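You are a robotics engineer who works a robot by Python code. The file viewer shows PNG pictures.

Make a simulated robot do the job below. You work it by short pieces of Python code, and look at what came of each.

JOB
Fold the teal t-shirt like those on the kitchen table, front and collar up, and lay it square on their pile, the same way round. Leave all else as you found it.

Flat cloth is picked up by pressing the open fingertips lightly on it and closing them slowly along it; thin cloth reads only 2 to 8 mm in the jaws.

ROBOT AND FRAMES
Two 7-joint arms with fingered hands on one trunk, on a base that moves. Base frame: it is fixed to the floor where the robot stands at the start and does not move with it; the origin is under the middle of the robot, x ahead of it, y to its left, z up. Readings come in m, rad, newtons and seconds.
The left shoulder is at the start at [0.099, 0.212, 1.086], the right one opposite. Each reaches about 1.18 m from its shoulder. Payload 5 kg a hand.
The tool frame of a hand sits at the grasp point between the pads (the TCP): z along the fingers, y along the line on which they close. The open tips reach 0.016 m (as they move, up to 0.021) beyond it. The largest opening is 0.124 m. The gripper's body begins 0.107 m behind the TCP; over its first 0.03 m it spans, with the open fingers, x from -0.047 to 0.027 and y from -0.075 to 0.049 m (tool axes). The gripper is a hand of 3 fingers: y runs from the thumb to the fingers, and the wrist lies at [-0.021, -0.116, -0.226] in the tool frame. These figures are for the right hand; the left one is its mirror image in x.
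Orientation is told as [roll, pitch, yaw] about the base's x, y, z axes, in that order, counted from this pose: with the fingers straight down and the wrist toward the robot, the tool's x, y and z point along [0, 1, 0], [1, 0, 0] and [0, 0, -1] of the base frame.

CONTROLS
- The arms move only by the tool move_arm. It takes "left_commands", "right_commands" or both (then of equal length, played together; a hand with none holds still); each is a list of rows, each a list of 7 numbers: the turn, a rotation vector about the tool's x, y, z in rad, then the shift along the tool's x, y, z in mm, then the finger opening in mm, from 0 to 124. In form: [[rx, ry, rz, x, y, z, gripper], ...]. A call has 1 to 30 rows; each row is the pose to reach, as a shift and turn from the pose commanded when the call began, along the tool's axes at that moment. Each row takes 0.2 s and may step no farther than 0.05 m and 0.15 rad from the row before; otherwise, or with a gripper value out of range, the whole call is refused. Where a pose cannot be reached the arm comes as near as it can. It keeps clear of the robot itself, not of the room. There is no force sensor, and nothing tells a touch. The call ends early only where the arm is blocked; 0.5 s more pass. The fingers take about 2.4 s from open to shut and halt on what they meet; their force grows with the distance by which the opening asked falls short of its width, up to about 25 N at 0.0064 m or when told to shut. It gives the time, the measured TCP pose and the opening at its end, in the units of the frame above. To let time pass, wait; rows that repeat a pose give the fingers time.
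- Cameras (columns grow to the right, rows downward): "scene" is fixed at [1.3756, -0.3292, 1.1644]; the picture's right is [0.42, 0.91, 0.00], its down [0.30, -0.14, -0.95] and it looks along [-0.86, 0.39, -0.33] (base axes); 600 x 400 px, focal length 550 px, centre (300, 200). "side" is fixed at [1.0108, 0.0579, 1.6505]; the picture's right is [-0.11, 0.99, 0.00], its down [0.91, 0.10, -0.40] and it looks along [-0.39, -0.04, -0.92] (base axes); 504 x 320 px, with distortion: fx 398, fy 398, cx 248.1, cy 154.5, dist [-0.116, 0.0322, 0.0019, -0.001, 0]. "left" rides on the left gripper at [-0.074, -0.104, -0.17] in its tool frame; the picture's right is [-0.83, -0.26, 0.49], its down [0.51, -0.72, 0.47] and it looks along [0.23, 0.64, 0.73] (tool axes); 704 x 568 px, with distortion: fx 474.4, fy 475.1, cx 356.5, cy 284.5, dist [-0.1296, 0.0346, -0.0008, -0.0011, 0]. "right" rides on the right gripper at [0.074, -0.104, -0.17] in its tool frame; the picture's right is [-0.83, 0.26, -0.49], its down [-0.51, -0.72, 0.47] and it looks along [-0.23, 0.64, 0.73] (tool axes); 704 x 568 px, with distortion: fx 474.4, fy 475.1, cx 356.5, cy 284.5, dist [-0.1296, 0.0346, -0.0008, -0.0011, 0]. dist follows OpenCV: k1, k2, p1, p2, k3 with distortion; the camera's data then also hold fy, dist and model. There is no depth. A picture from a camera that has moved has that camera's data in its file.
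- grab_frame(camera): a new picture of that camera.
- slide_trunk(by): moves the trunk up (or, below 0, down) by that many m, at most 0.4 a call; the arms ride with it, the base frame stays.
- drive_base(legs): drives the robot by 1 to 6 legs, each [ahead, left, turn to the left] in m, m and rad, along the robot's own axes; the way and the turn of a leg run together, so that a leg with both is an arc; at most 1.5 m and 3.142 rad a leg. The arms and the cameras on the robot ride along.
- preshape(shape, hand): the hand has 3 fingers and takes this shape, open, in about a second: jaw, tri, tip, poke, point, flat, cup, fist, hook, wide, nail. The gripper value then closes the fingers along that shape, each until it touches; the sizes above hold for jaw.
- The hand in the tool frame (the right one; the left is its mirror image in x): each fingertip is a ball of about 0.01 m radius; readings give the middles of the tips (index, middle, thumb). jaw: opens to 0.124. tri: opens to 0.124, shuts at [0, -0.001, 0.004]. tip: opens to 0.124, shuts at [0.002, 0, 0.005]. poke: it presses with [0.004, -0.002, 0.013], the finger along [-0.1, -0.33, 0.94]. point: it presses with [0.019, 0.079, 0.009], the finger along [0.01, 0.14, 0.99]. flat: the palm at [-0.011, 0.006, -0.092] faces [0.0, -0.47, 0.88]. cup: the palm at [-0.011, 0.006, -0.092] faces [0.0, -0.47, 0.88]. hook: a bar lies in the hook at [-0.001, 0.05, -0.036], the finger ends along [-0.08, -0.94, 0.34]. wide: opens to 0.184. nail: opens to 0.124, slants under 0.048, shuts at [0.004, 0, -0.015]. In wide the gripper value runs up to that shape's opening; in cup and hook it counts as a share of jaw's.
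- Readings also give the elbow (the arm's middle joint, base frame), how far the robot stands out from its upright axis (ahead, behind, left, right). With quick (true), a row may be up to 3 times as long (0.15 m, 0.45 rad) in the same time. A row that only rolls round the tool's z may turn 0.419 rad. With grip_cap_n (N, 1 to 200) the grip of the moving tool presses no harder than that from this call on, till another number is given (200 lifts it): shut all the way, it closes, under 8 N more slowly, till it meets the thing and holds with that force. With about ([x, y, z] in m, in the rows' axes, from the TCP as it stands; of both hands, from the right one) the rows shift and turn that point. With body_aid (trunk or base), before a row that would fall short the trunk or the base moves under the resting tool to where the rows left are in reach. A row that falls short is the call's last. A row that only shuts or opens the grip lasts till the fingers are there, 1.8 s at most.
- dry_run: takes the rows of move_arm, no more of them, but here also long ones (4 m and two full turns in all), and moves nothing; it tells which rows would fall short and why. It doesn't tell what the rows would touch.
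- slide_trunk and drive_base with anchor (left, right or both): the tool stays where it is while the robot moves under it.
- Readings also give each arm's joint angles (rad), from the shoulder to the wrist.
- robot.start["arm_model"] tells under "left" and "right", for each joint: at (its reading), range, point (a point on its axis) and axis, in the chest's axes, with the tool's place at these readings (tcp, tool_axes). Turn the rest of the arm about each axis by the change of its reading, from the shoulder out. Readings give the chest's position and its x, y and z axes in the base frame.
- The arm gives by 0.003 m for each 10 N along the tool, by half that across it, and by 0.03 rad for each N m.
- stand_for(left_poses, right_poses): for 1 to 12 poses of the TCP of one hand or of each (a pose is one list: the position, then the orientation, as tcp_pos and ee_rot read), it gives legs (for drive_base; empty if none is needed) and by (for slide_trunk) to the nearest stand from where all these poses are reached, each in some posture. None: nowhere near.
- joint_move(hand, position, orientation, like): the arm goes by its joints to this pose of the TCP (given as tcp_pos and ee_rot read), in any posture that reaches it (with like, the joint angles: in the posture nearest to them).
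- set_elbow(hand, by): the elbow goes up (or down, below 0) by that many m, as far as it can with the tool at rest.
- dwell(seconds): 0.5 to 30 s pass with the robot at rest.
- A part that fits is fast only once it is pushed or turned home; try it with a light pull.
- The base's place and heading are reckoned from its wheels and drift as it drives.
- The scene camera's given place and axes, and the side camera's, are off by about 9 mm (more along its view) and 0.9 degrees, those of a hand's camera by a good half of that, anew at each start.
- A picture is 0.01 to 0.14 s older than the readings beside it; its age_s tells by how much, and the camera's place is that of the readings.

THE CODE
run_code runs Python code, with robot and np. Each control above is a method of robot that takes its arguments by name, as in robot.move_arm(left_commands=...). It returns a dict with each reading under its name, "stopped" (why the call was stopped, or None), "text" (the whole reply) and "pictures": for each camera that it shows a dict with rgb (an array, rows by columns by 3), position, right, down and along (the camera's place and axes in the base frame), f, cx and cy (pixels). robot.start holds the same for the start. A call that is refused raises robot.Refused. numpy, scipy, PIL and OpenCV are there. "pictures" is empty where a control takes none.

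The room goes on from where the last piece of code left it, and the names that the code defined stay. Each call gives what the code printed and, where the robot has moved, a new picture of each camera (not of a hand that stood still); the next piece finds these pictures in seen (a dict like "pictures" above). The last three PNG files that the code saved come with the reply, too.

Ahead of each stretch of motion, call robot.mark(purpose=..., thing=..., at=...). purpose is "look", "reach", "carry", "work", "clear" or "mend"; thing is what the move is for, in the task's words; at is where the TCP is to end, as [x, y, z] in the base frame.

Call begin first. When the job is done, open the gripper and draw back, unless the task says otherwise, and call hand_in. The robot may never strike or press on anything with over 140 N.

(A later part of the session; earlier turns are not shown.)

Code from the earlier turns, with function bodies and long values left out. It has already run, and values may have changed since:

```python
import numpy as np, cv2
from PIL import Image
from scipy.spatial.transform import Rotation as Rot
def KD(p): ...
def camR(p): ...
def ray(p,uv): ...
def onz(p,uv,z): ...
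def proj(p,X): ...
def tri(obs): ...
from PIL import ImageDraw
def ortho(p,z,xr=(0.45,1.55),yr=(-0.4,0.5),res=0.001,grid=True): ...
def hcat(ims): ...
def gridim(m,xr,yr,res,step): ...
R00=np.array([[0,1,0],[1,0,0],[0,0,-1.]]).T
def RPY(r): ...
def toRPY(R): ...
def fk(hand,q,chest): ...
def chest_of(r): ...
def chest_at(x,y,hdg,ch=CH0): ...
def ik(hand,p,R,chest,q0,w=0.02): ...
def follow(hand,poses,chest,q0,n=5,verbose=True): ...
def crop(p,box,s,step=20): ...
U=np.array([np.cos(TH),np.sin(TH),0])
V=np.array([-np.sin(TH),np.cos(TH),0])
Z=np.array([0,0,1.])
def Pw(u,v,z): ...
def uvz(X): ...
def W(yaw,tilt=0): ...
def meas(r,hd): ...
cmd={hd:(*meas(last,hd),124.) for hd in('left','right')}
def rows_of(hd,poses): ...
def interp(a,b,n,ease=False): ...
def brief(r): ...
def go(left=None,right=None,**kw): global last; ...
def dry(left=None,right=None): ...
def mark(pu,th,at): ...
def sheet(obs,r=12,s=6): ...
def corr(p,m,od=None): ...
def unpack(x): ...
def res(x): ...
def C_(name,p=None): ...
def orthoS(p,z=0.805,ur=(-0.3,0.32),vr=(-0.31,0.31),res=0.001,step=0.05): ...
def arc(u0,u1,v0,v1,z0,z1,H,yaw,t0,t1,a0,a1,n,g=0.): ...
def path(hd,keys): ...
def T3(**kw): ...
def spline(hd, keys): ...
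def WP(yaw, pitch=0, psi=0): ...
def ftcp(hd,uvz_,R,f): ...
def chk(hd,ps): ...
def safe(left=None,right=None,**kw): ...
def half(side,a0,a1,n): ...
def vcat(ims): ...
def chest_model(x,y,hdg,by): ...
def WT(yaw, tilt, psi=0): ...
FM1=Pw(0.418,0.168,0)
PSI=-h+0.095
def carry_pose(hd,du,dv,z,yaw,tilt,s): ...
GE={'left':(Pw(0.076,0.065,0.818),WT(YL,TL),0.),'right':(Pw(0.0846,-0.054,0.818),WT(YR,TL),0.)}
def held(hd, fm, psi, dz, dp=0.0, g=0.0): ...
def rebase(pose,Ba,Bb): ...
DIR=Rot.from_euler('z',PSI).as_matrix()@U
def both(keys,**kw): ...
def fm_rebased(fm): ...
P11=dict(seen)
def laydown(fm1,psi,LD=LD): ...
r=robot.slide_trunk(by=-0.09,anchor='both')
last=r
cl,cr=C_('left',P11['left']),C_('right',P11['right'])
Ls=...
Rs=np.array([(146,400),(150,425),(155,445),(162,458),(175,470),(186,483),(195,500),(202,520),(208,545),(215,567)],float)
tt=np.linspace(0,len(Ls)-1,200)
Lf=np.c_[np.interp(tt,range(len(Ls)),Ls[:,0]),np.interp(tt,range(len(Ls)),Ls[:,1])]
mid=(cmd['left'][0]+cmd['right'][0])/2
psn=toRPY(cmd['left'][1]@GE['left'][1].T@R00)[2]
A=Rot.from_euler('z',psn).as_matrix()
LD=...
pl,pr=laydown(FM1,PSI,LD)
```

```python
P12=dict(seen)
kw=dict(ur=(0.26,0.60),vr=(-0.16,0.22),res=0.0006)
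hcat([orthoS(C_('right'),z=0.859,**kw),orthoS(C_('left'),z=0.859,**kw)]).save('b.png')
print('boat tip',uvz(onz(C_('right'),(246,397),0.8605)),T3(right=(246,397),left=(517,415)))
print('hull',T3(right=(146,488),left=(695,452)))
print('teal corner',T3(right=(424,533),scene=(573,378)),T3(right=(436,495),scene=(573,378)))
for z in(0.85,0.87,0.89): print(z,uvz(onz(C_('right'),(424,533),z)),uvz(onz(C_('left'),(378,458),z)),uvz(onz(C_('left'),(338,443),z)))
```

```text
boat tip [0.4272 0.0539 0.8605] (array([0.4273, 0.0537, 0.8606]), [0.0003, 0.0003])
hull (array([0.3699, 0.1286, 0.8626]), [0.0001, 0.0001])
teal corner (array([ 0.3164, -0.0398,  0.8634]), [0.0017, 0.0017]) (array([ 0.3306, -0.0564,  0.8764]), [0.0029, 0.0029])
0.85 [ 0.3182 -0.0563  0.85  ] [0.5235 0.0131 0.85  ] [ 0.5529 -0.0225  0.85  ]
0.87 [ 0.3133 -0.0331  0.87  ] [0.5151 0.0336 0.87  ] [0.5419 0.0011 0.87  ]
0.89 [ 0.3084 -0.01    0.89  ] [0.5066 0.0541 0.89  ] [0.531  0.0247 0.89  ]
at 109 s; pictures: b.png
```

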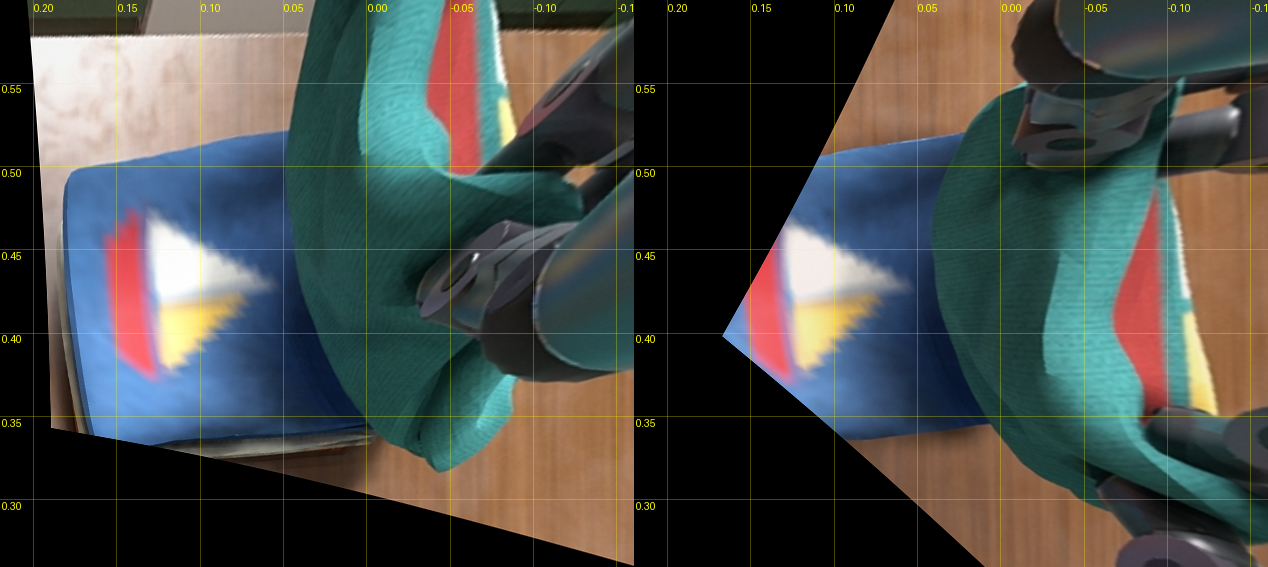

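```python
pl,pr=both([((FM1+0.042*DIR,PSI+0.08,0.115),3),((FM1+0.018*DIR,PSI+0.08,0.083),3),((FM1-0.002*DIR,PSI+0.04,0.066),3)])
safe(pl,pr)
```

```text
t 111.5 stopped None
left uvz [0.4753 0.1533 0.8849] dev mm [1.2 2.1 0.4] rot dev 0.007 grip 0.0062 elb [0.816, 0.4672, 1.0829] q [1.47, 0.6, -0.855, 0.808, 2.044, -1.429, -1.522]
   tips [[-0.0081, 0.0146, 0.0046], [0.0153, 0.01, 0.0041], [-0.004, -0.0076, 0.0011]] z [0.8864 0.8849 0.8809]
right uvz [0.3575 0.1265 0.8845] dev mm [ 0.5 -0.2 -0.5] rot dev 0.004 grip 0.0056 elb [0.7985, -0.1362, 0.9842] q [1.333, -0.065, -1.283, 1.463, -0.216, -1.81, 1.482]
   tips [[0.0087, 0.0124, 0.0054], [-0.0149, 0.0112, 0.0042], [-0.0009, -0.009, 0.0021]] z [0.8844 0.885  0.879 ]
chest [0.4092, 0.0296, 1.2774] [0.3616, 0.0309, -0.052]
at 112 s; pictures: scene, right, left, side
```

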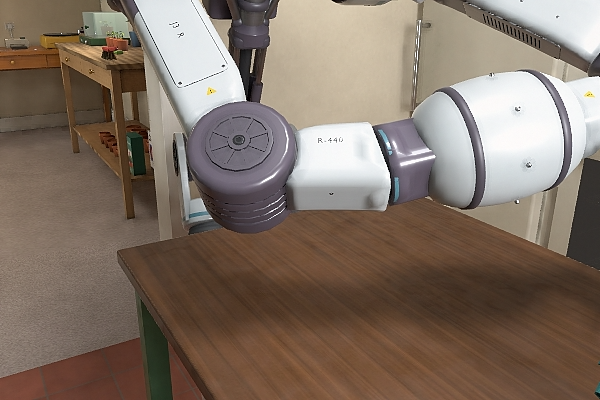

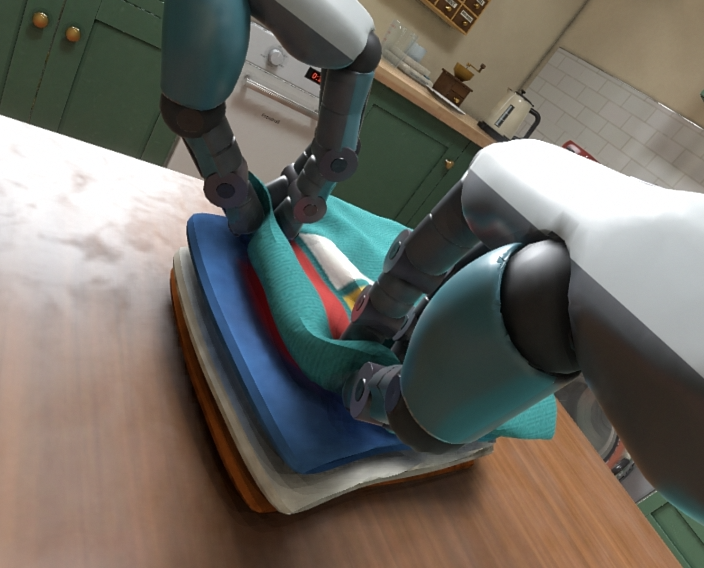

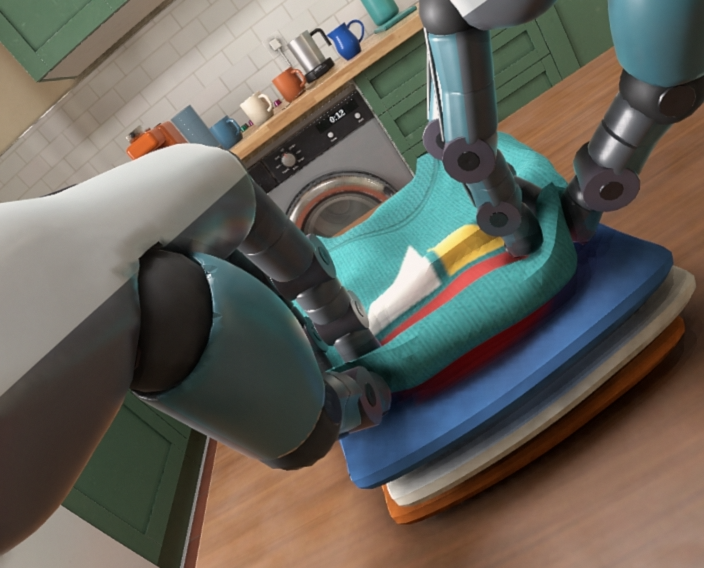

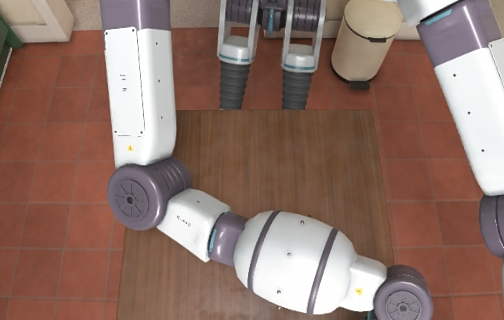

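```python
P13=dict(seen)
hcat([crop(seen['right'],(160,170,580,530),2),crop(seen['left'],(300,120,704,530),2),crop(seen['scene'],(560,330,600,400),8)]).save('a.png')
def PD(X):
    # along the pile from its fold, to the far side of its middle line, height
    X=Pw(*X); D=DIR; Lt=np.cross(Z,D); return np.round([(X-FM1)@D,(X-FM1)@Lt,X[2]],4)
for n,kw in dict(blueNear=dict(right=(300,474),left=(672,252)),blueFar=dict(right=(188,217),left=(362,488)),orangeNear=dict(right=(258,513),left=(684,320)),greyNear=dict(right=(290,514),left=(695,280)),sailcorner=dict(right=(300,235),left=(371,333))).items():
    X,e=T3(**kw); print(n,X,e,PD(X))
for z in(0.85,0.86,0.87,0.88): print(z,'hem corner',PD(uvz(onz(C_('right'),(554,438),z))),'upper',PD(uvz(onz(C_('right'),(556,397),z))))
for z in(0.885,0.895,0.905): print(z,'boat tip',PD(uvz(onz(C_('left'),(412,246),z))),'col R',PD(uvz(onz(C_('left'),(419,157),z))),'neck',PD(uvz(onz(C_('left'),(375,208),z))),'sh R',PD(uvz(onz(C_('left'),(498,132),z))),'sh L',PD(uvz(onz(C_('right'),(400,222),z))))
for z in(0.875,0.885): print('fold',[PD(uvz(onz(C_('right'),uv,z))) for uv in[(247,248),(270,320),(300,365)]],[PD(uvz(onz(C_('left'),uv,z))) for uv in[(470,355),(540,310)]])
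```

```text
blueNear [0.3283 0.1589 0.8559] [0.0023, 0.0023] [ 0.0006 -0.0902  0.8559]
blueFar [0.4919 0.1834 0.8578] [0.0, 0.0] [-0.0083  0.075   0.8578]
orangeNear [0.3313 0.1569 0.8148] [0.0021, 0.0021] [ 0.0028 -0.0874  0.8148]
greyNear [0.3207 0.155  0.8331] [0.0007, 0.0007] [ 0.0037 -0.0981  0.8331]
sailcorner [0.4593 0.131  0.8874] [0.0008, 0.0008] [0.0408 0.0376 0.8874]
0.85 hem corner [ 0.2454 -0.1035  0.85  ] upper [ 0.3084 -0.068   0.85  ]
0.86 hem corner [ 0.2212 -0.1069  0.86  ] upper [ 0.2801 -0.0737  0.86  ]
0.87 hem corner [ 0.1969 -0.1103  0.87  ] upper [ 0.2518 -0.0794  0.87  ]
0.88 hem corner [ 0.1727 -0.1137  0.88  ] upper [ 0.2235 -0.0851  0.88  ]
0.885 boat tip [ 0.1004 -0.0048  0.885 ] col R [ 0.2359 -0.0603  0.885 ] neck [ 0.1948 -0.0039  0.885 ] sh R [ 0.1734 -0.1069  0.885 ] sh L [0.1844 0.1026 0.885 ]
0.895 boat tip [ 0.0789 -0.0034  0.895 ] col R [ 0.2028 -0.0541  0.895 ] neck [ 0.1652 -0.0026  0.895 ] sh R [ 0.1457 -0.0967  0.895 ] sh L [0.1582 0.0809 0.895 ]
0.905 boat tip [ 0.0574 -0.0019  0.905 ] col R [ 0.1698 -0.0479  0.905 ] neck [ 0.1357 -0.0012  0.905 ] sh R [ 0.118  -0.0865  0.905 ] sh L [0.1319 0.0591 0.905 ]
fold [array([0.0078, 0.0305, 0.875 ]), array([ 0.0007, -0.0234,  0.875 ]), array([ 0.0056, -0.0501,  0.875 ])] [array([0.0033, 0.0065, 0.875 ]), array([ 0.0013, -0.027 ,  0.875 ])]
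fold [array([-0.0027,  0.0161,  0.885 ]), array([-0.0092, -0.0337,  0.885 ]), array([-0.0046, -0.0583,  0.885 ])] [array([-0.0088,  0.0069,  0.885 ]), array([-0.0107, -0.0239,  0.885 ])]
at 112 s; pictures: a.png
```

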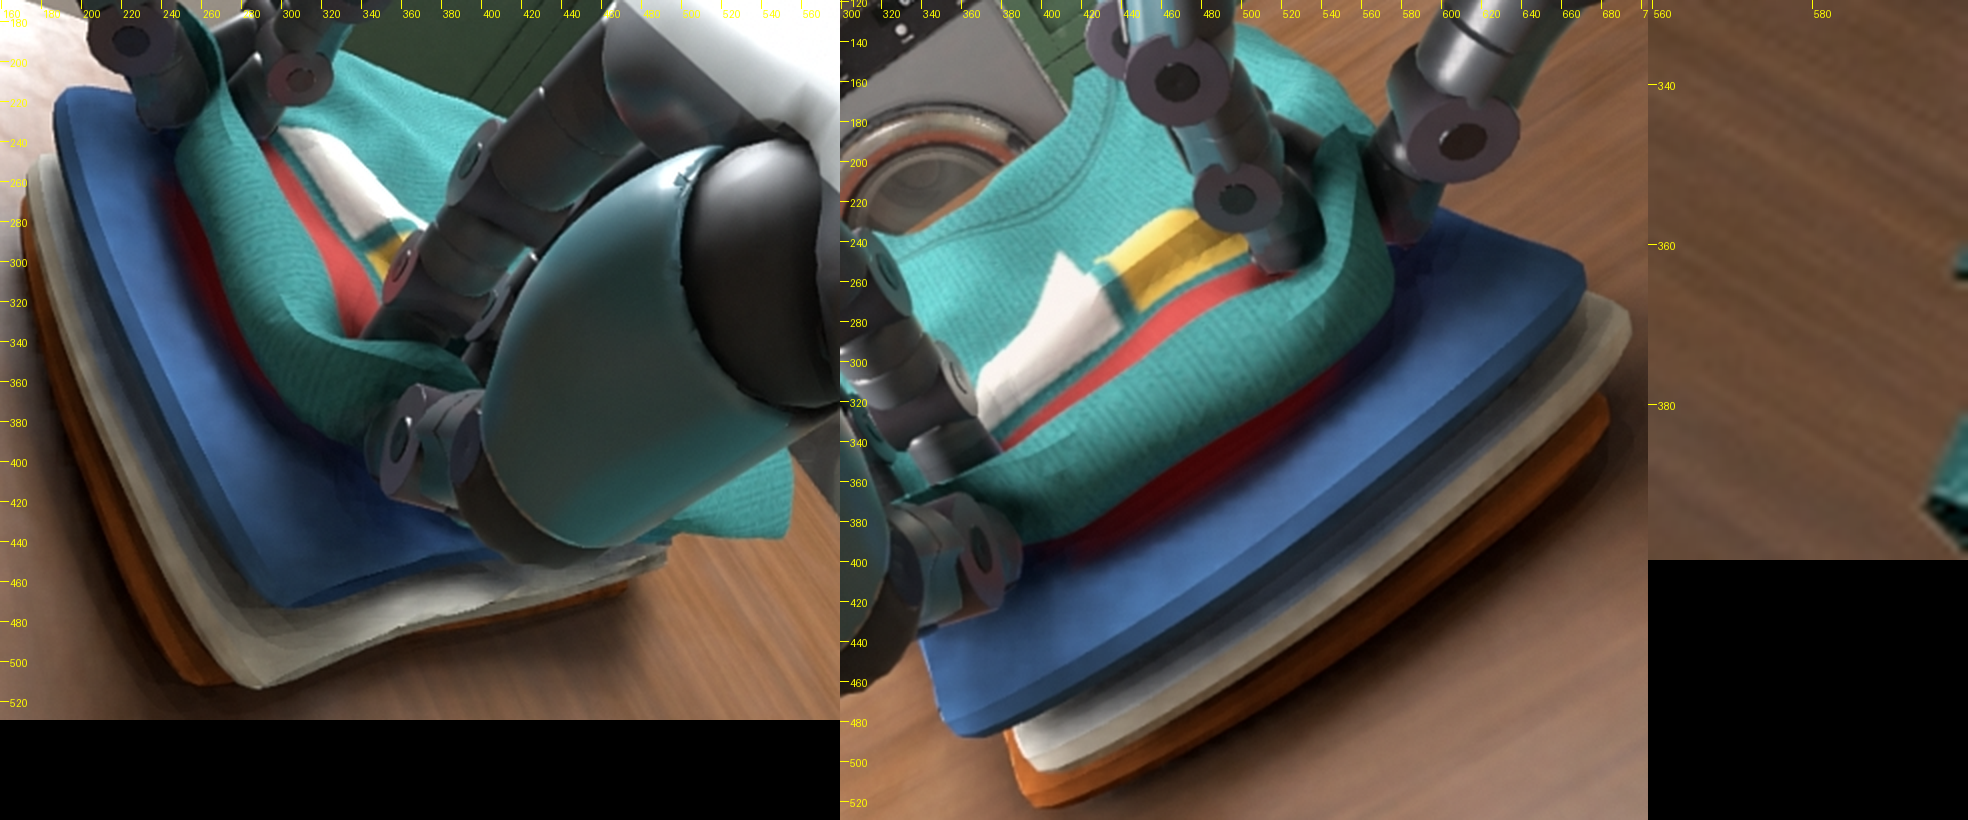

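```python
fmE=FM1-0.008*DIR; psE=PSI+0.05
ps={}
for hd in('left','right'):
    p,R,_=held(hd,fmE,psE,0.062); d=R[:,1].copy(); d[2]=0; d/=np.linalg.norm(d)
    ps[hd]=path(hd,[((p,R,0.),2),((p-0.012*d+0.008*Z,R,36.),5)])
mark("carry","folded teal t-shirt, onto the pile",ps['left'][1][0])
safe(ps['left'][:2],ps['right'][:2])
up={}
for hd in('left','right'):
    p,R,g=ps[hd][-1]; d=R[:,1].copy(); d[2]=0; d/=np.linalg.norm(d)
    R2_=R@Rot.from_rotvec([0.3,0,0]).as_matrix()
    side={'left':-0.01*U,'right':-0.04*U}[hd]
    up[hd]=ps[hd][2:]+interp(ps[hd][-1],(p+0.035*Z-0.004*d,R,42.),3)+interp((p+0.035*Z-0.004*d,R,42.),(p+0.11*Z-0.03*DIR+side,R2_,50.),4,True)
mark("clear","folded teal t-shirt",up['left'][-1][0])
safe(up['left'],up['right'])
```

```text
t 112.6 stopped None
left uvz [0.4747 0.1584 0.8823] dev mm [1.2 0.7 1.8] rot dev 0.003 grip 0.0061 elb [0.8106, 0.4781, 1.0778] q [1.461, 0.613, -0.85, 0.822, 2.046, -1.419, -1.52]
   tips [[-0.0081, 0.0146, 0.0046], [0.0153, 0.01, 0.0041], [-0.0046, -0.0091, 0.0017]] z [0.8838 0.8824 0.8772]
right uvz [0.3574 0.1314 0.8825] dev mm [ 0.6 -0.8  1.5] rot dev 0.005 grip 0.0056 elb [0.8086, -0.1414, 0.9971] q [1.375, -0.061, -1.335, 1.456, -0.161, -1.812, 1.525]
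   tips [[0.0087, 0.0124, 0.0054], [-0.0149, 0.0112, 0.0042], [-0.0009, -0.009, 0.0021]] z [0.8824 0.883  0.877 ]
chest [0.4084, 0.0291, 1.2762] [0.3616, 0.0308, -0.052]
t 115.7 stopped None
left uvz [0.4637 0.2015 0.9981] dev mm [ 2.2  2.  -0.4] rot dev 0.003 grip 0.0484 elb [0.8069, 0.5229, 1.1519] q [1.628, 0.742, -0.963, 1.073, 1.866, -1.484, -1.225]
   tips [[-0.0082, 0.034, 0.0049], [0.0148, 0.0335, 0.0052], [-0.0004, -0.0359, 0.0042]] z [0.9967 0.9963 0.9903]
right uvz [0.3042 0.1689 0.9989] dev mm [ 0.4  0.9 -0.1] rot dev 0.002 grip 0.0503 elb [0.8863, -0.1482, 1.1822] q [1.815, -0.044, -1.499, 1.567, 0.663, -1.894, 1.813]
   tips [[0.0094, 0.035, 0.0055], [-0.016, 0.035, 0.0048], [-0.0009, -0.036, 0.0033]] z [0.9969 0.9976 0.9921]
chest [0.4104, 0.0298, 1.2759] [0.3616, 0.0309, -0.052]
at 116 s; pictures: scene, right, left, side
```

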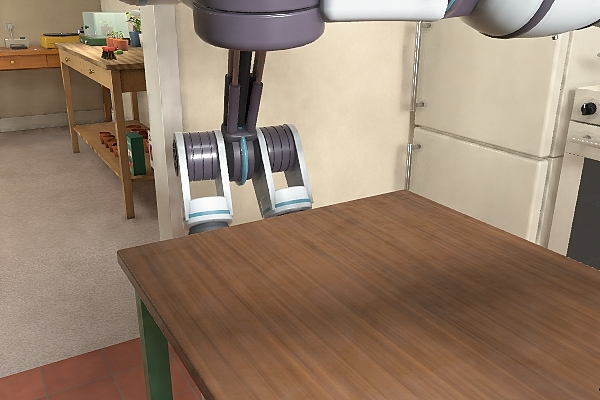

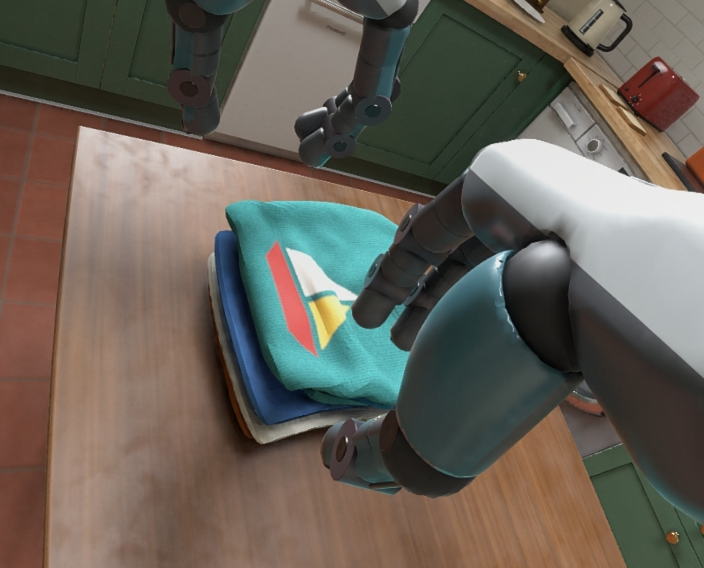

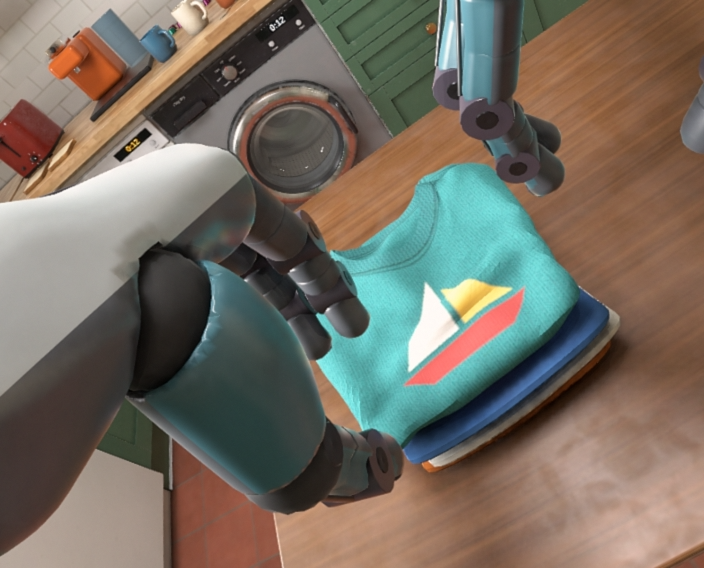

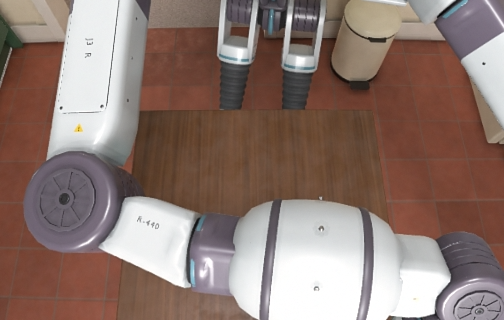

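```python
P14=dict(seen)
hcat([crop(seen['right'],(190,180,430,460),3),crop(seen['left'],(300,140,640,490),3)]).save('a.png')
def pile_outline(im,ur,vr,res):
    d=ImageDraw.Draw(im); pts=[(0.329,0.160),(0.496,0.18),(0.527,-0.01),(0.485,-0.034),(0.39,-0.046),(0.348,-0.026),(0.329,0.160)]
    d.line([((vr[1]-v)/res,(ur[1]-u)/res) for u,v in pts],fill=(255,0,0),width=1); return im
kw=dict(ur=(0.26,0.60),vr=(-0.12,0.24),res=0.0005)
hcat([pile_outline(orthoS(C_(k),z=0.892,**kw),**kw) for k in('right','left')]).save('b.png')
for n,kw_ in dict(hullFar=dict(right=(277,240),left=(403,385)),hullNear=dict(right=(319,355),left=(524,287)),sailFar=dict(right=(287,247),left=(407,372)),yellowNear=dict(right=(323,349),left=(513,290)),cornerFar=dict(right=(226,208),left=(403,446)),blueFar=dict(right=(216,235),left=(412,463)),blueNear=dict(right=(266,424),left=(608,312))).items():
    X,e=T3(**kw_); print(n,X,e,PD(X))
```

```text
hullFar [0.4719 0.1412 0.8867] [0.0008, 0.0008] [0.0318 0.0511 0.8867]
hullNear [0.3663 0.1259 0.8888] [0.0003, 0.0003] [ 0.037  -0.0554  0.8888]
sailFar [0.4656 0.1335 0.887 ] [0.0006, 0.0006] [0.0389 0.0441 0.887 ]
yellowNear [0.3731 0.1195 0.8849] [0.0002, 0.0002] [ 0.0441 -0.0493  0.8849]
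cornerFar [0.4827 0.1893 0.9015] [0.0006, 0.0006] [-0.015   0.0664  0.9015]
blueFar [0.4966 0.1794 0.8526] [0.0017, 0.0017] [-0.0039  0.0793  0.8526]
blueNear [0.3278 0.1587 0.8557] [0.0018, 0.0018] [ 0.0007 -0.0906  0.8557]
at 116 s; pictures: a.png, b.png
```

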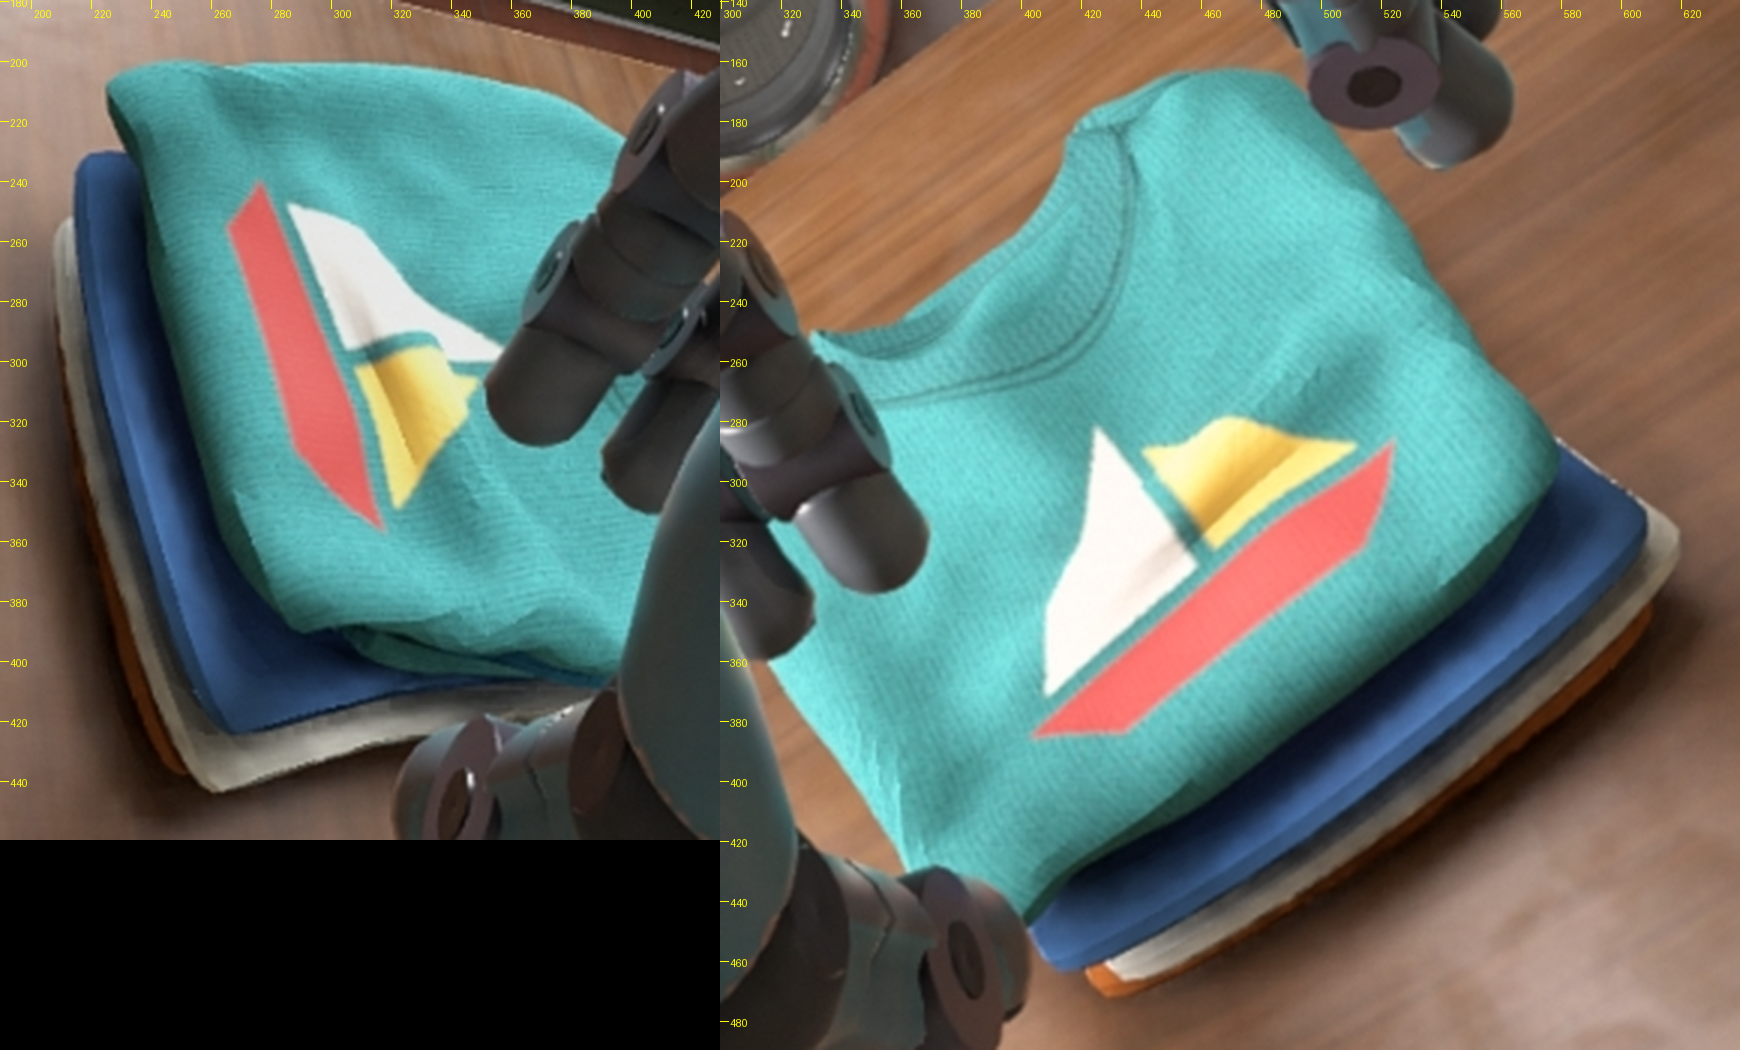

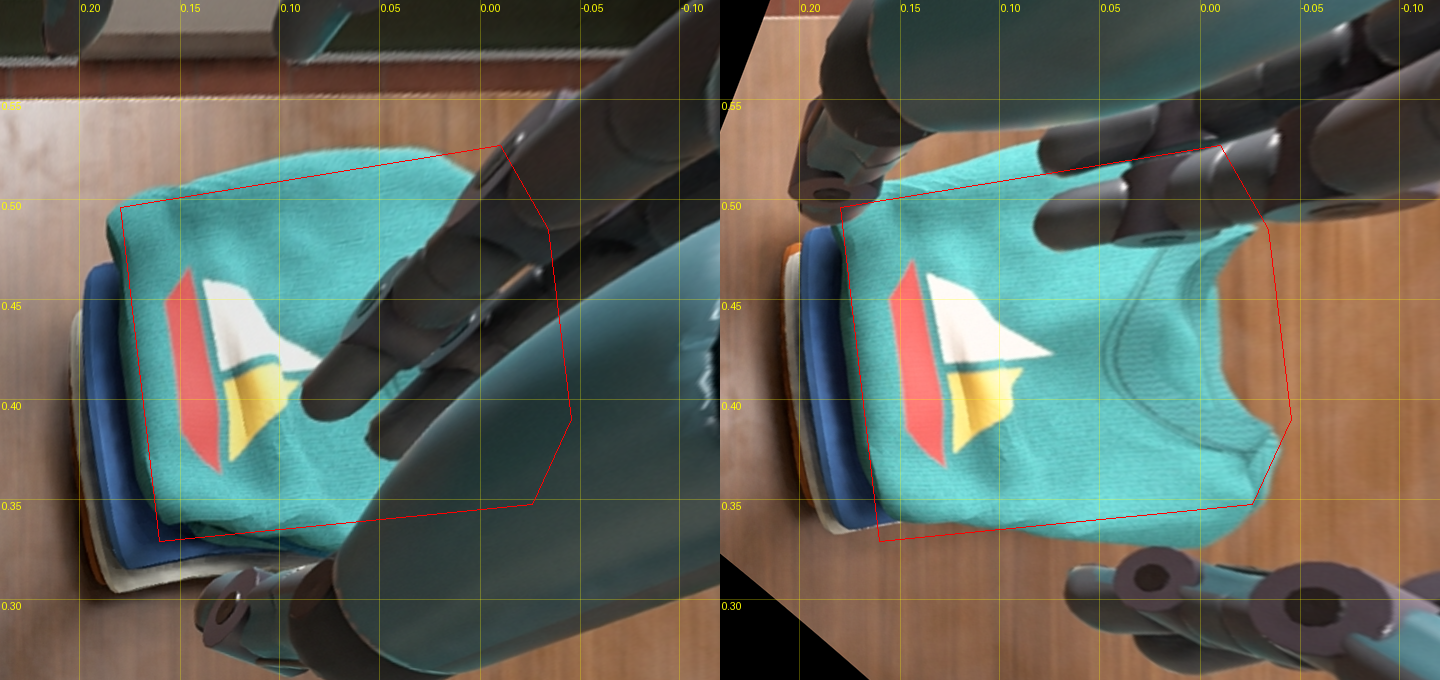

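```python
tr=(Pw(0.27,-0.14,0.96),WT(0.75,0.1),60.)
mark("clear","folded teal t-shirt",tr[0])
safe(right=interp(cmd['right'],tr,13,True))
```

```text
t 118.9 stopped None
left uvz [0.4628 0.2019 0.9978] dev mm [ 1.3  2.3 -0.7] rot dev 0.003 grip 0.0485 elb [0.8097, 0.5219, 1.154] q [1.63, 0.742, -0.962, 1.073, 1.868, -1.485, -1.225]
   tips [[-0.0082, 0.034, 0.0049], [0.0148, 0.0335, 0.0052], [-0.0004, -0.0359, 0.0042]] z [0.9964 0.996  0.99  ]
right uvz [ 0.2726 -0.1406  0.9602] dev mm [ 2.6 -0.4  0.2] rot dev 0.007 grip 0.0586 elb [0.7437, -0.5353, 1.243] q [1.934, 0.846, -1.696, 1.923, 1.272, -0.691, 0.291]
   tips [[0.0088, 0.0397, 0.0049], [-0.0163, 0.0391, 0.0054], [-0.0013, -0.0408, 0.0032]] z [0.9595 0.9589 0.9528]
chest [0.4104, 0.0301, 1.2755] [0.3616, 0.0309, -0.052]
at 119 s; pictures: scene, right, side
```

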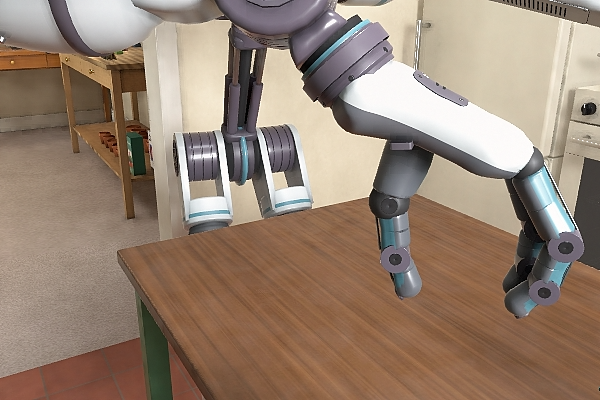

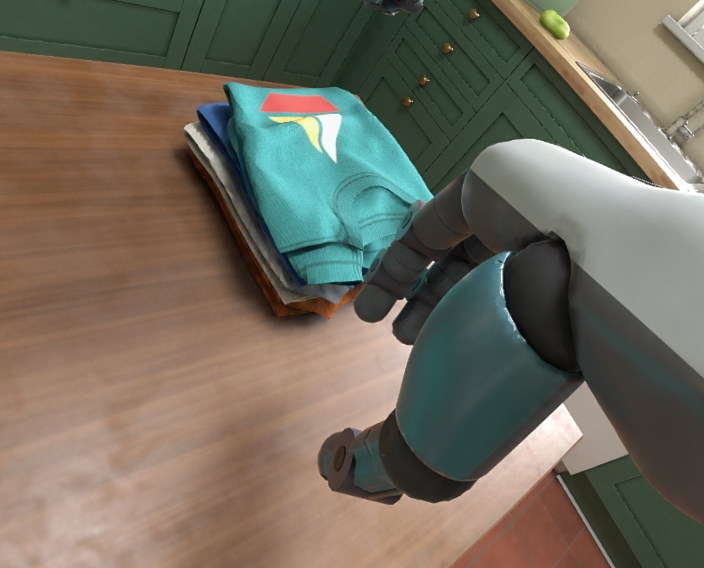

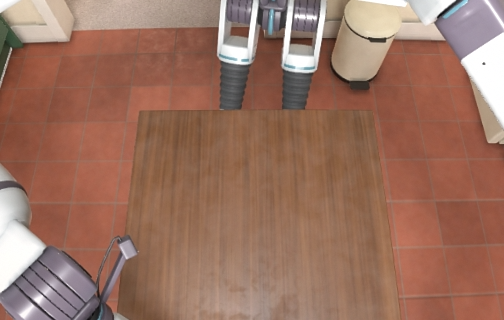

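```python
R15=seen['right']; cR15=C_('right',R15); cL14=C_('left',P14['left']); cR14=C_('right',P14['right'])
crop(R15,(170,70,450,330),5).save('a.png')
def TT(*o):
    X,e=tri(o); return PD(uvz(X)),e
print('boat tip',TT((cR15,(336,163)),(cL14,(426,282))))
print('hull near',TT((cR15,(260,111)),(cL14,(524,287)),(cR14,(319,355))))
print('yellow tip',TT((cR15,(321,153)),(cL14,(440,290))))
print('collar tip near',TT((cR15,(362,248)),(cL14,(417,181))))
print('shoulder near',TT((cR15,(283,252)),(cL14,(487,165))))
print('neck low',TT((cR15,(358,174)),(cL14,(398,267))))
print('fold near',TT((cR15,(224,86)),(cR14,(292,389)),(cL14,(579,289))))
for z in(0.855,0.865,0.875): print(z,'hem near',PD(uvz(onz(cR15,(308,284),z))),'hem mid',PD(uvz(onz(cR15,(362,281),z))))
kw=dict(ur=(0.26,0.60),vr=(-0.12,0.24),res=0.0005)
hcat([pile_outline(orthoS(cR15,z=z,**kw),**kw) for z in(0.865,0.89)]).save('b.png')
```

```text
boat tip (array([ 0.101 , -0.0039,  0.8847]), [0.0006, 0.0006])
hull near (array([ 0.0374, -0.0551,  0.8885]), [0.0006, 0.0004, 0.0005])
yellow tip (array([ 0.0861, -0.0096,  0.8827]), [0.0005, 0.0005])
collar tip near (array([ 0.198 , -0.0539,  0.8958]), [0.0001, 0.0001])
shoulder near (array([ 0.1761, -0.1111,  0.879 ]), [0.001, 0.001])
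neck low (array([0.1232, 0.0054, 0.893 ]), [0.0015, 0.0015])
fold near (array([ 0.0082, -0.0787,  0.8905]), [0.0011, 0.0015, 0.0009])
0.855 hem near [ 0.1963 -0.0848  0.855 ] hem mid [ 0.2084 -0.0306  0.855 ]
0.865 hem near [ 0.2005 -0.0936  0.865 ] hem mid [ 0.2122 -0.0414  0.865 ]
0.875 hem near [ 0.2047 -0.1024  0.875 ] hem mid [ 0.216  -0.0523  0.875 ]
at 119 s; pictures: a.png, b.png
```

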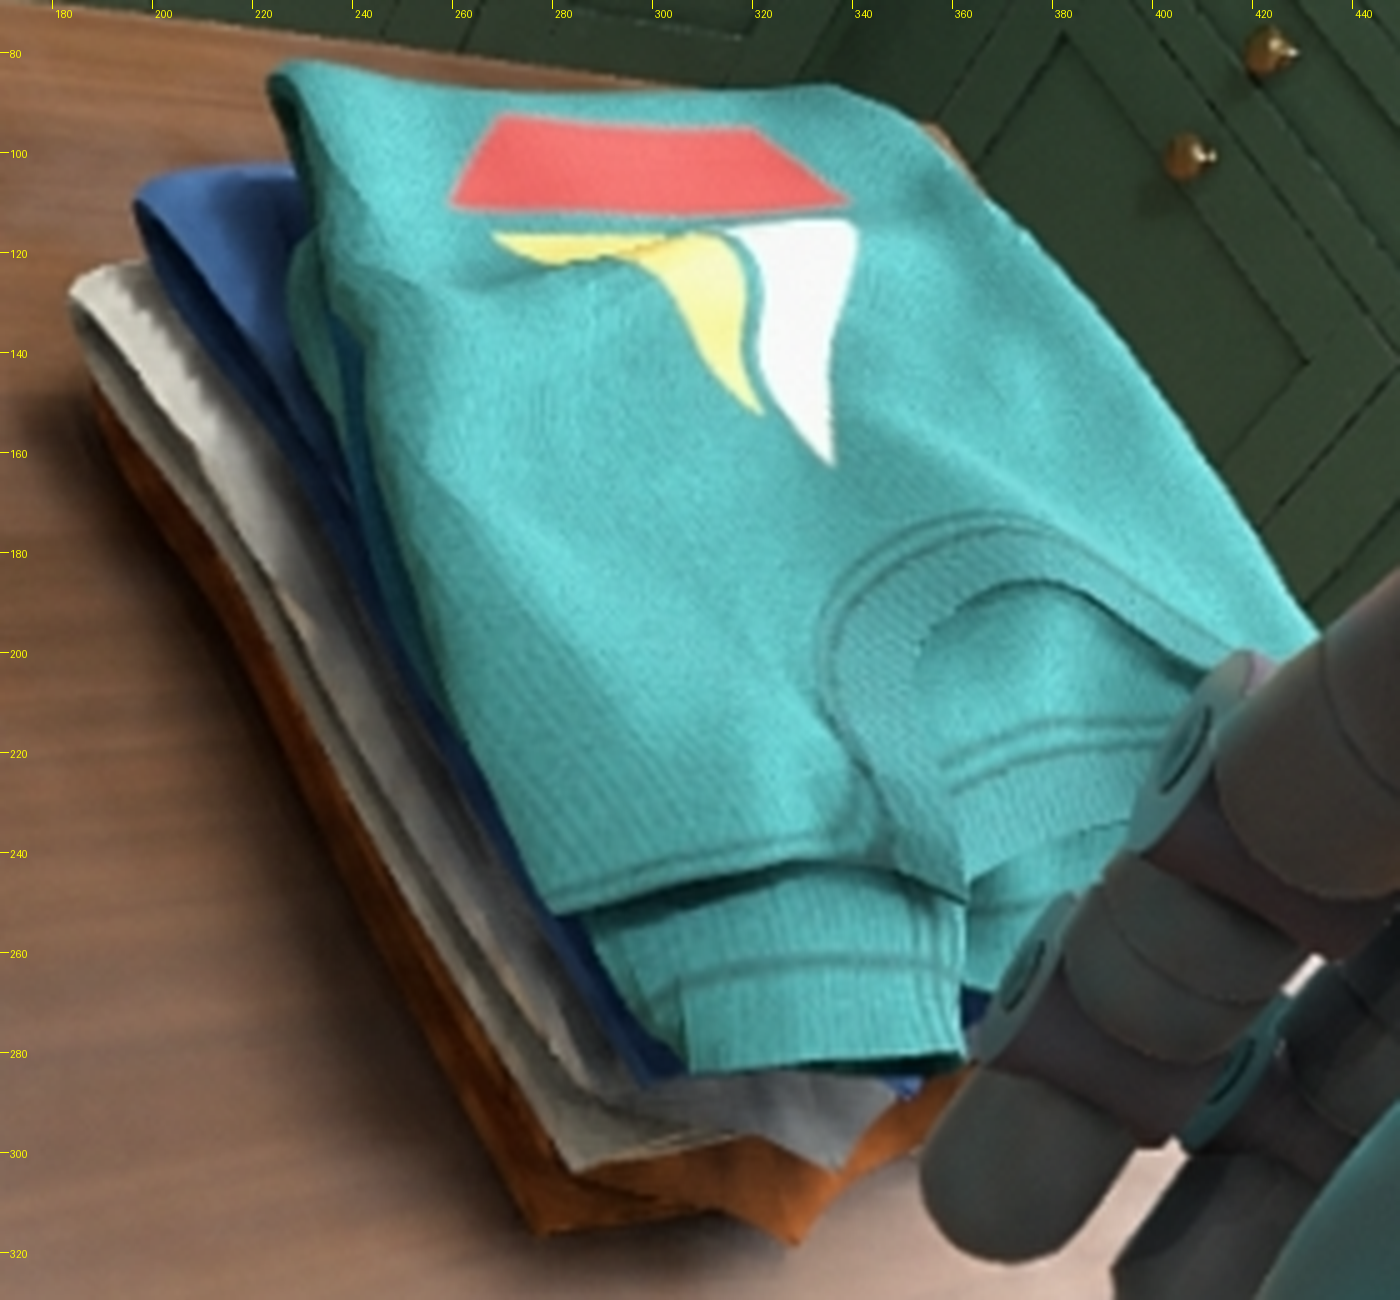

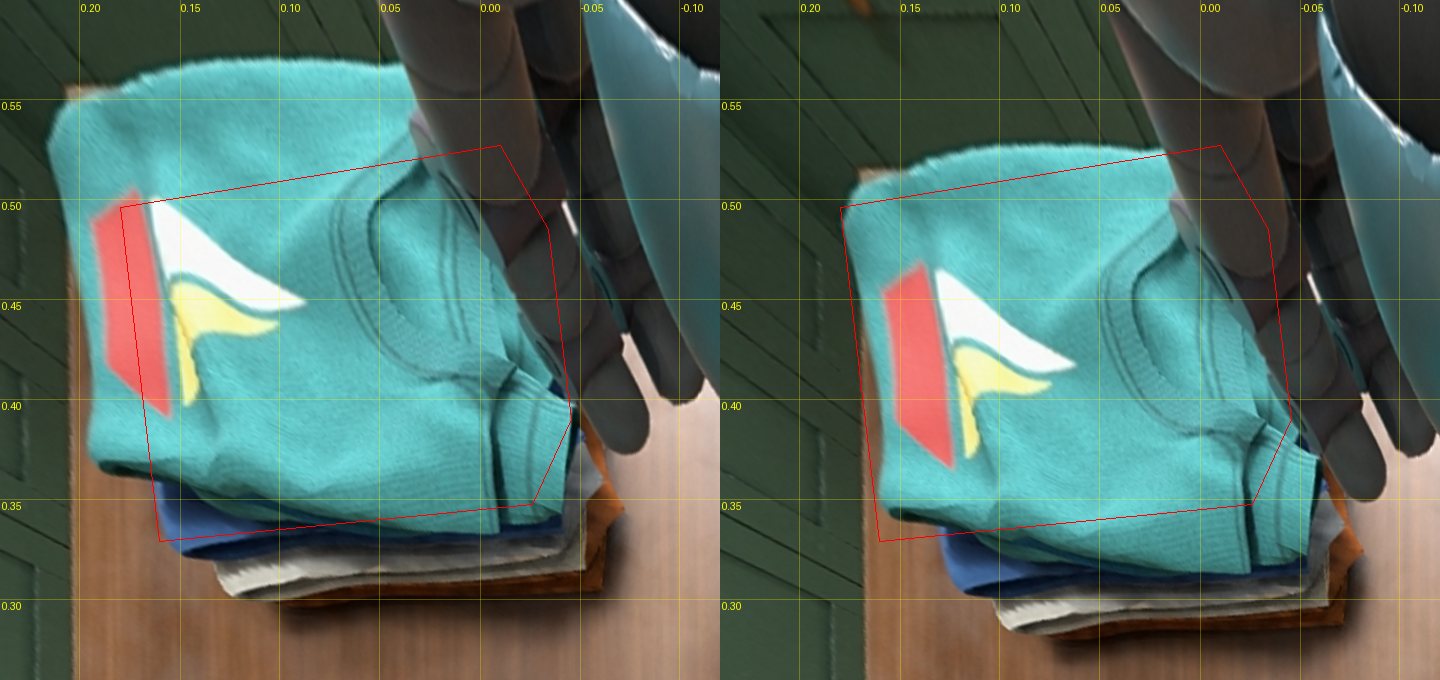

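```python
def cam_at(hd,p,R):
    src={'left':(P14['left'],),'right':(R15,)}[hd][0]; c=C_(hd,src); p0,R0_=meas(last,hd)
    Rr_=R@R0_.T; q=dict(c); q['position']=p+Rr_@(c['position']-p0)
    for k in('right','down','along'): q[k]=Rr_@c[k]
    return q
outl=[Pw(u,v,0.89) for u,v in[(0.33,0.17),(0.50,0.19),(0.535,0.08),(0.535,-0.01),(0.485,-0.04),(0.32,-0.03)]]
ims=[]
cands=[('left',Pw(0.53,0.27,1.0),WT(-1.75,0.0)),('left',Pw(0.52,0.22,1.04),WT(-1.8,-0.25)),('left',Pw(0.46,0.30,1.0),WT(-1.5,0.0)),('right',Pw(0.36,-0.2,1.0),WT(0.9,-0.1)),('right',Pw(0.40,-0.16,1.02),WT(0.9,-0.3))]
for hd,p,R in cands:
    im=Image.fromarray((P14['left'] if hd=='left' else R15)['rgb']).copy(); d=ImageDraw.Draw(im); uv=proj(cam_at(hd,p,R),outl); d.polygon([tuple(x) for x in uv],outline=(255,0,0),width=4); ims.append(im.resize((352,284)))
    dry(**{hd:[(p,R,70.)]})
hcat(ims).save('a.png')
```

```text
every row is in reach
left fingertips at the last pose, as now bent (base frame): [[1.274, 0.345, 0.995], [1.297, 0.344, 0.995], [1.288, 0.414, 0.996]]
every row is in reach
left fingertips at the last pose, as now bent (base frame): [[1.268, 0.297, 1.026], [1.291, 0.294, 1.026], [1.285, 0.363, 1.045]]
every row is in reach
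left fingertips at the last pose, as now bent (base frame): [[1.21, 0.366, 0.995], [1.233, 0.37, 0.995], [1.206, 0.437, 0.996]]
every row is in reach
right fingertips at the last pose, as now bent (base frame): [[1.177, -0.071, 0.99], [1.198, -0.085, 0.99], [1.143, -0.144, 1.0]]
every row is in reach
right fingertips at the last pose, as now bent (base frame): [[1.211, -0.029, 1.003], [1.232, -0.043, 1.003], [1.179, -0.099, 1.028]]
at 119 s; pictures: scene, side, a.png
```

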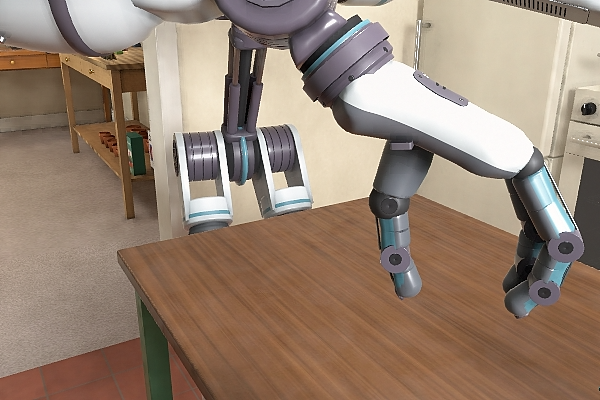

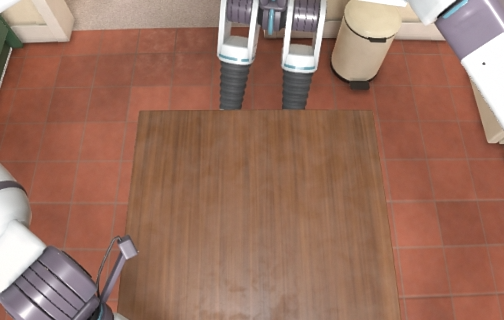

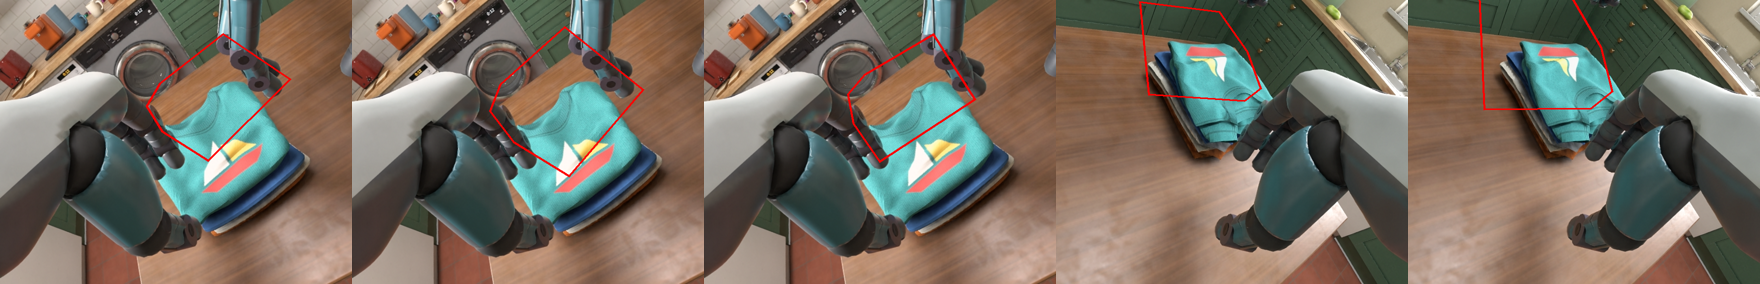

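```python
tl=(Pw(0.52,0.22,1.04),WT(-1.8,-0.25),60.); tr=(Pw(0.35,-0.19,0.98),WT(0.85,-0.05),60.)
mark("look","folded teal t-shirt on the pile",tl[0])
safe(interp(cmd['left'],tl,5,True),interp(cmd['right'],tr,5,True))
```

```text
t 120.4 stopped None
left uvz [0.5226 0.2232 1.041 ] dev mm [2.2 3.4 1. ] rot dev 0.006 grip 0.0589 elb [0.874, 0.4363, 1.2279] q [1.871, 0.545, -1.133, 0.749, 1.621, -1.695, -1.438]
   tips [[-0.0082, 0.0393, 0.005], [0.0149, 0.0401, 0.0055], [0.0, -0.0409, 0.0037]] z [1.0266 1.0259 1.0474]
right uvz [ 0.3506 -0.19    0.9804] dev mm [0.6 0.1 0.4] rot dev 0.005 grip 0.0586 elb [0.7812, -0.4899, 1.2584] q [1.986, 0.724, -1.669, 1.59, 1.665, -0.874, -0.183]
   tips [[0.0088, 0.0397, 0.0049], [-0.0163, 0.0391, 0.0054], [-0.0013, -0.0408, 0.0032]] z [0.9736 0.973  0.9792]
chest [0.41, 0.0287, 1.2767] [0.3615, 0.0308, -0.052]
at 120 s; pictures: scene, right, left, side
```

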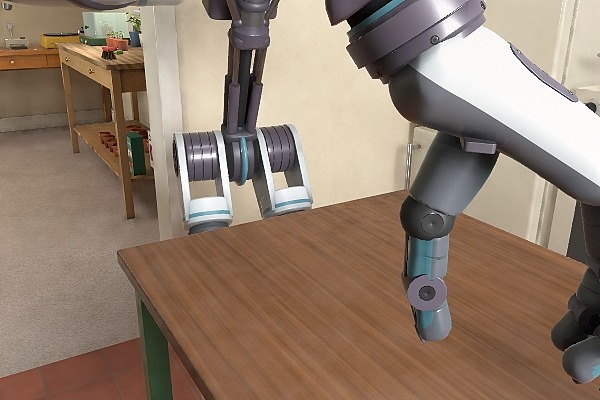

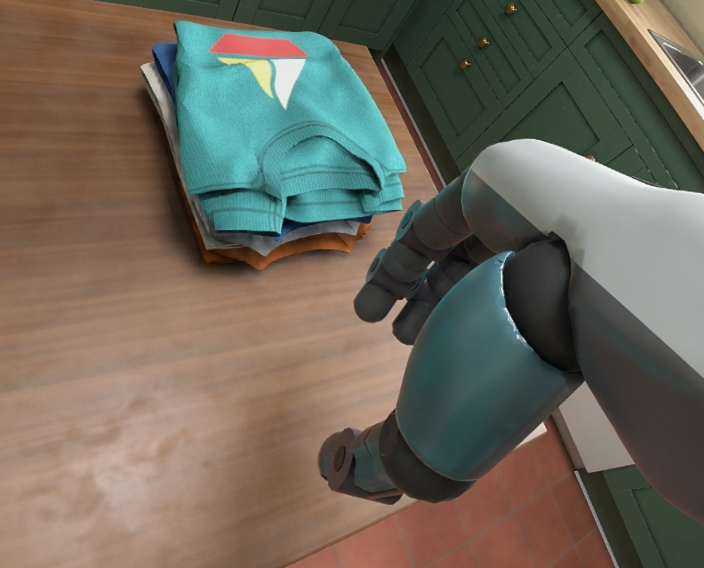

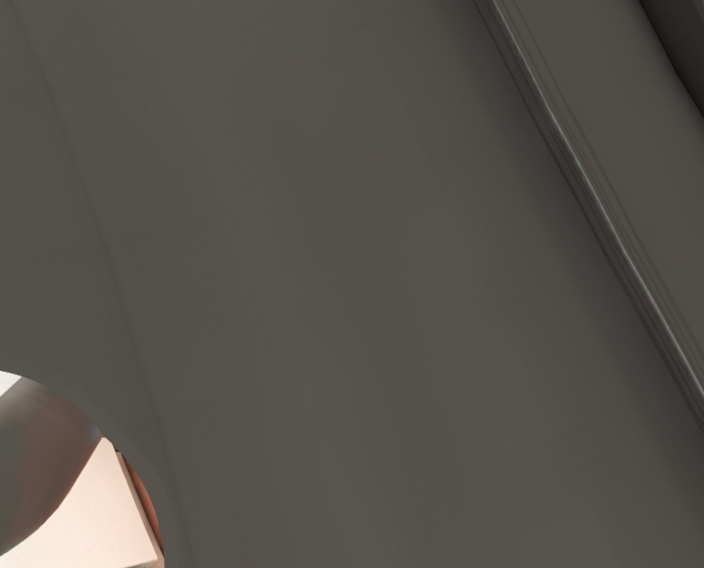

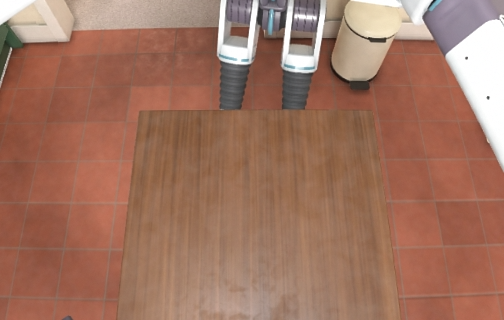

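```python
P16=dict(seen); cL16,cR16=C_('left'),C_('right')
hcat([crop(seen['left'],(260,40,600,370),3),crop(seen['right'],(130,0,430,260),3)]).save('a.png')
kw=dict(ur=(0.26,0.60),vr=(-0.12,0.24),res=0.0005)
hcat([pile_outline(orthoS(c,z=0.887,**kw),**kw) for c in(cL16,cR16)]).save('b.png')
```

```text
at 120 s; pictures: a.png, b.png
```

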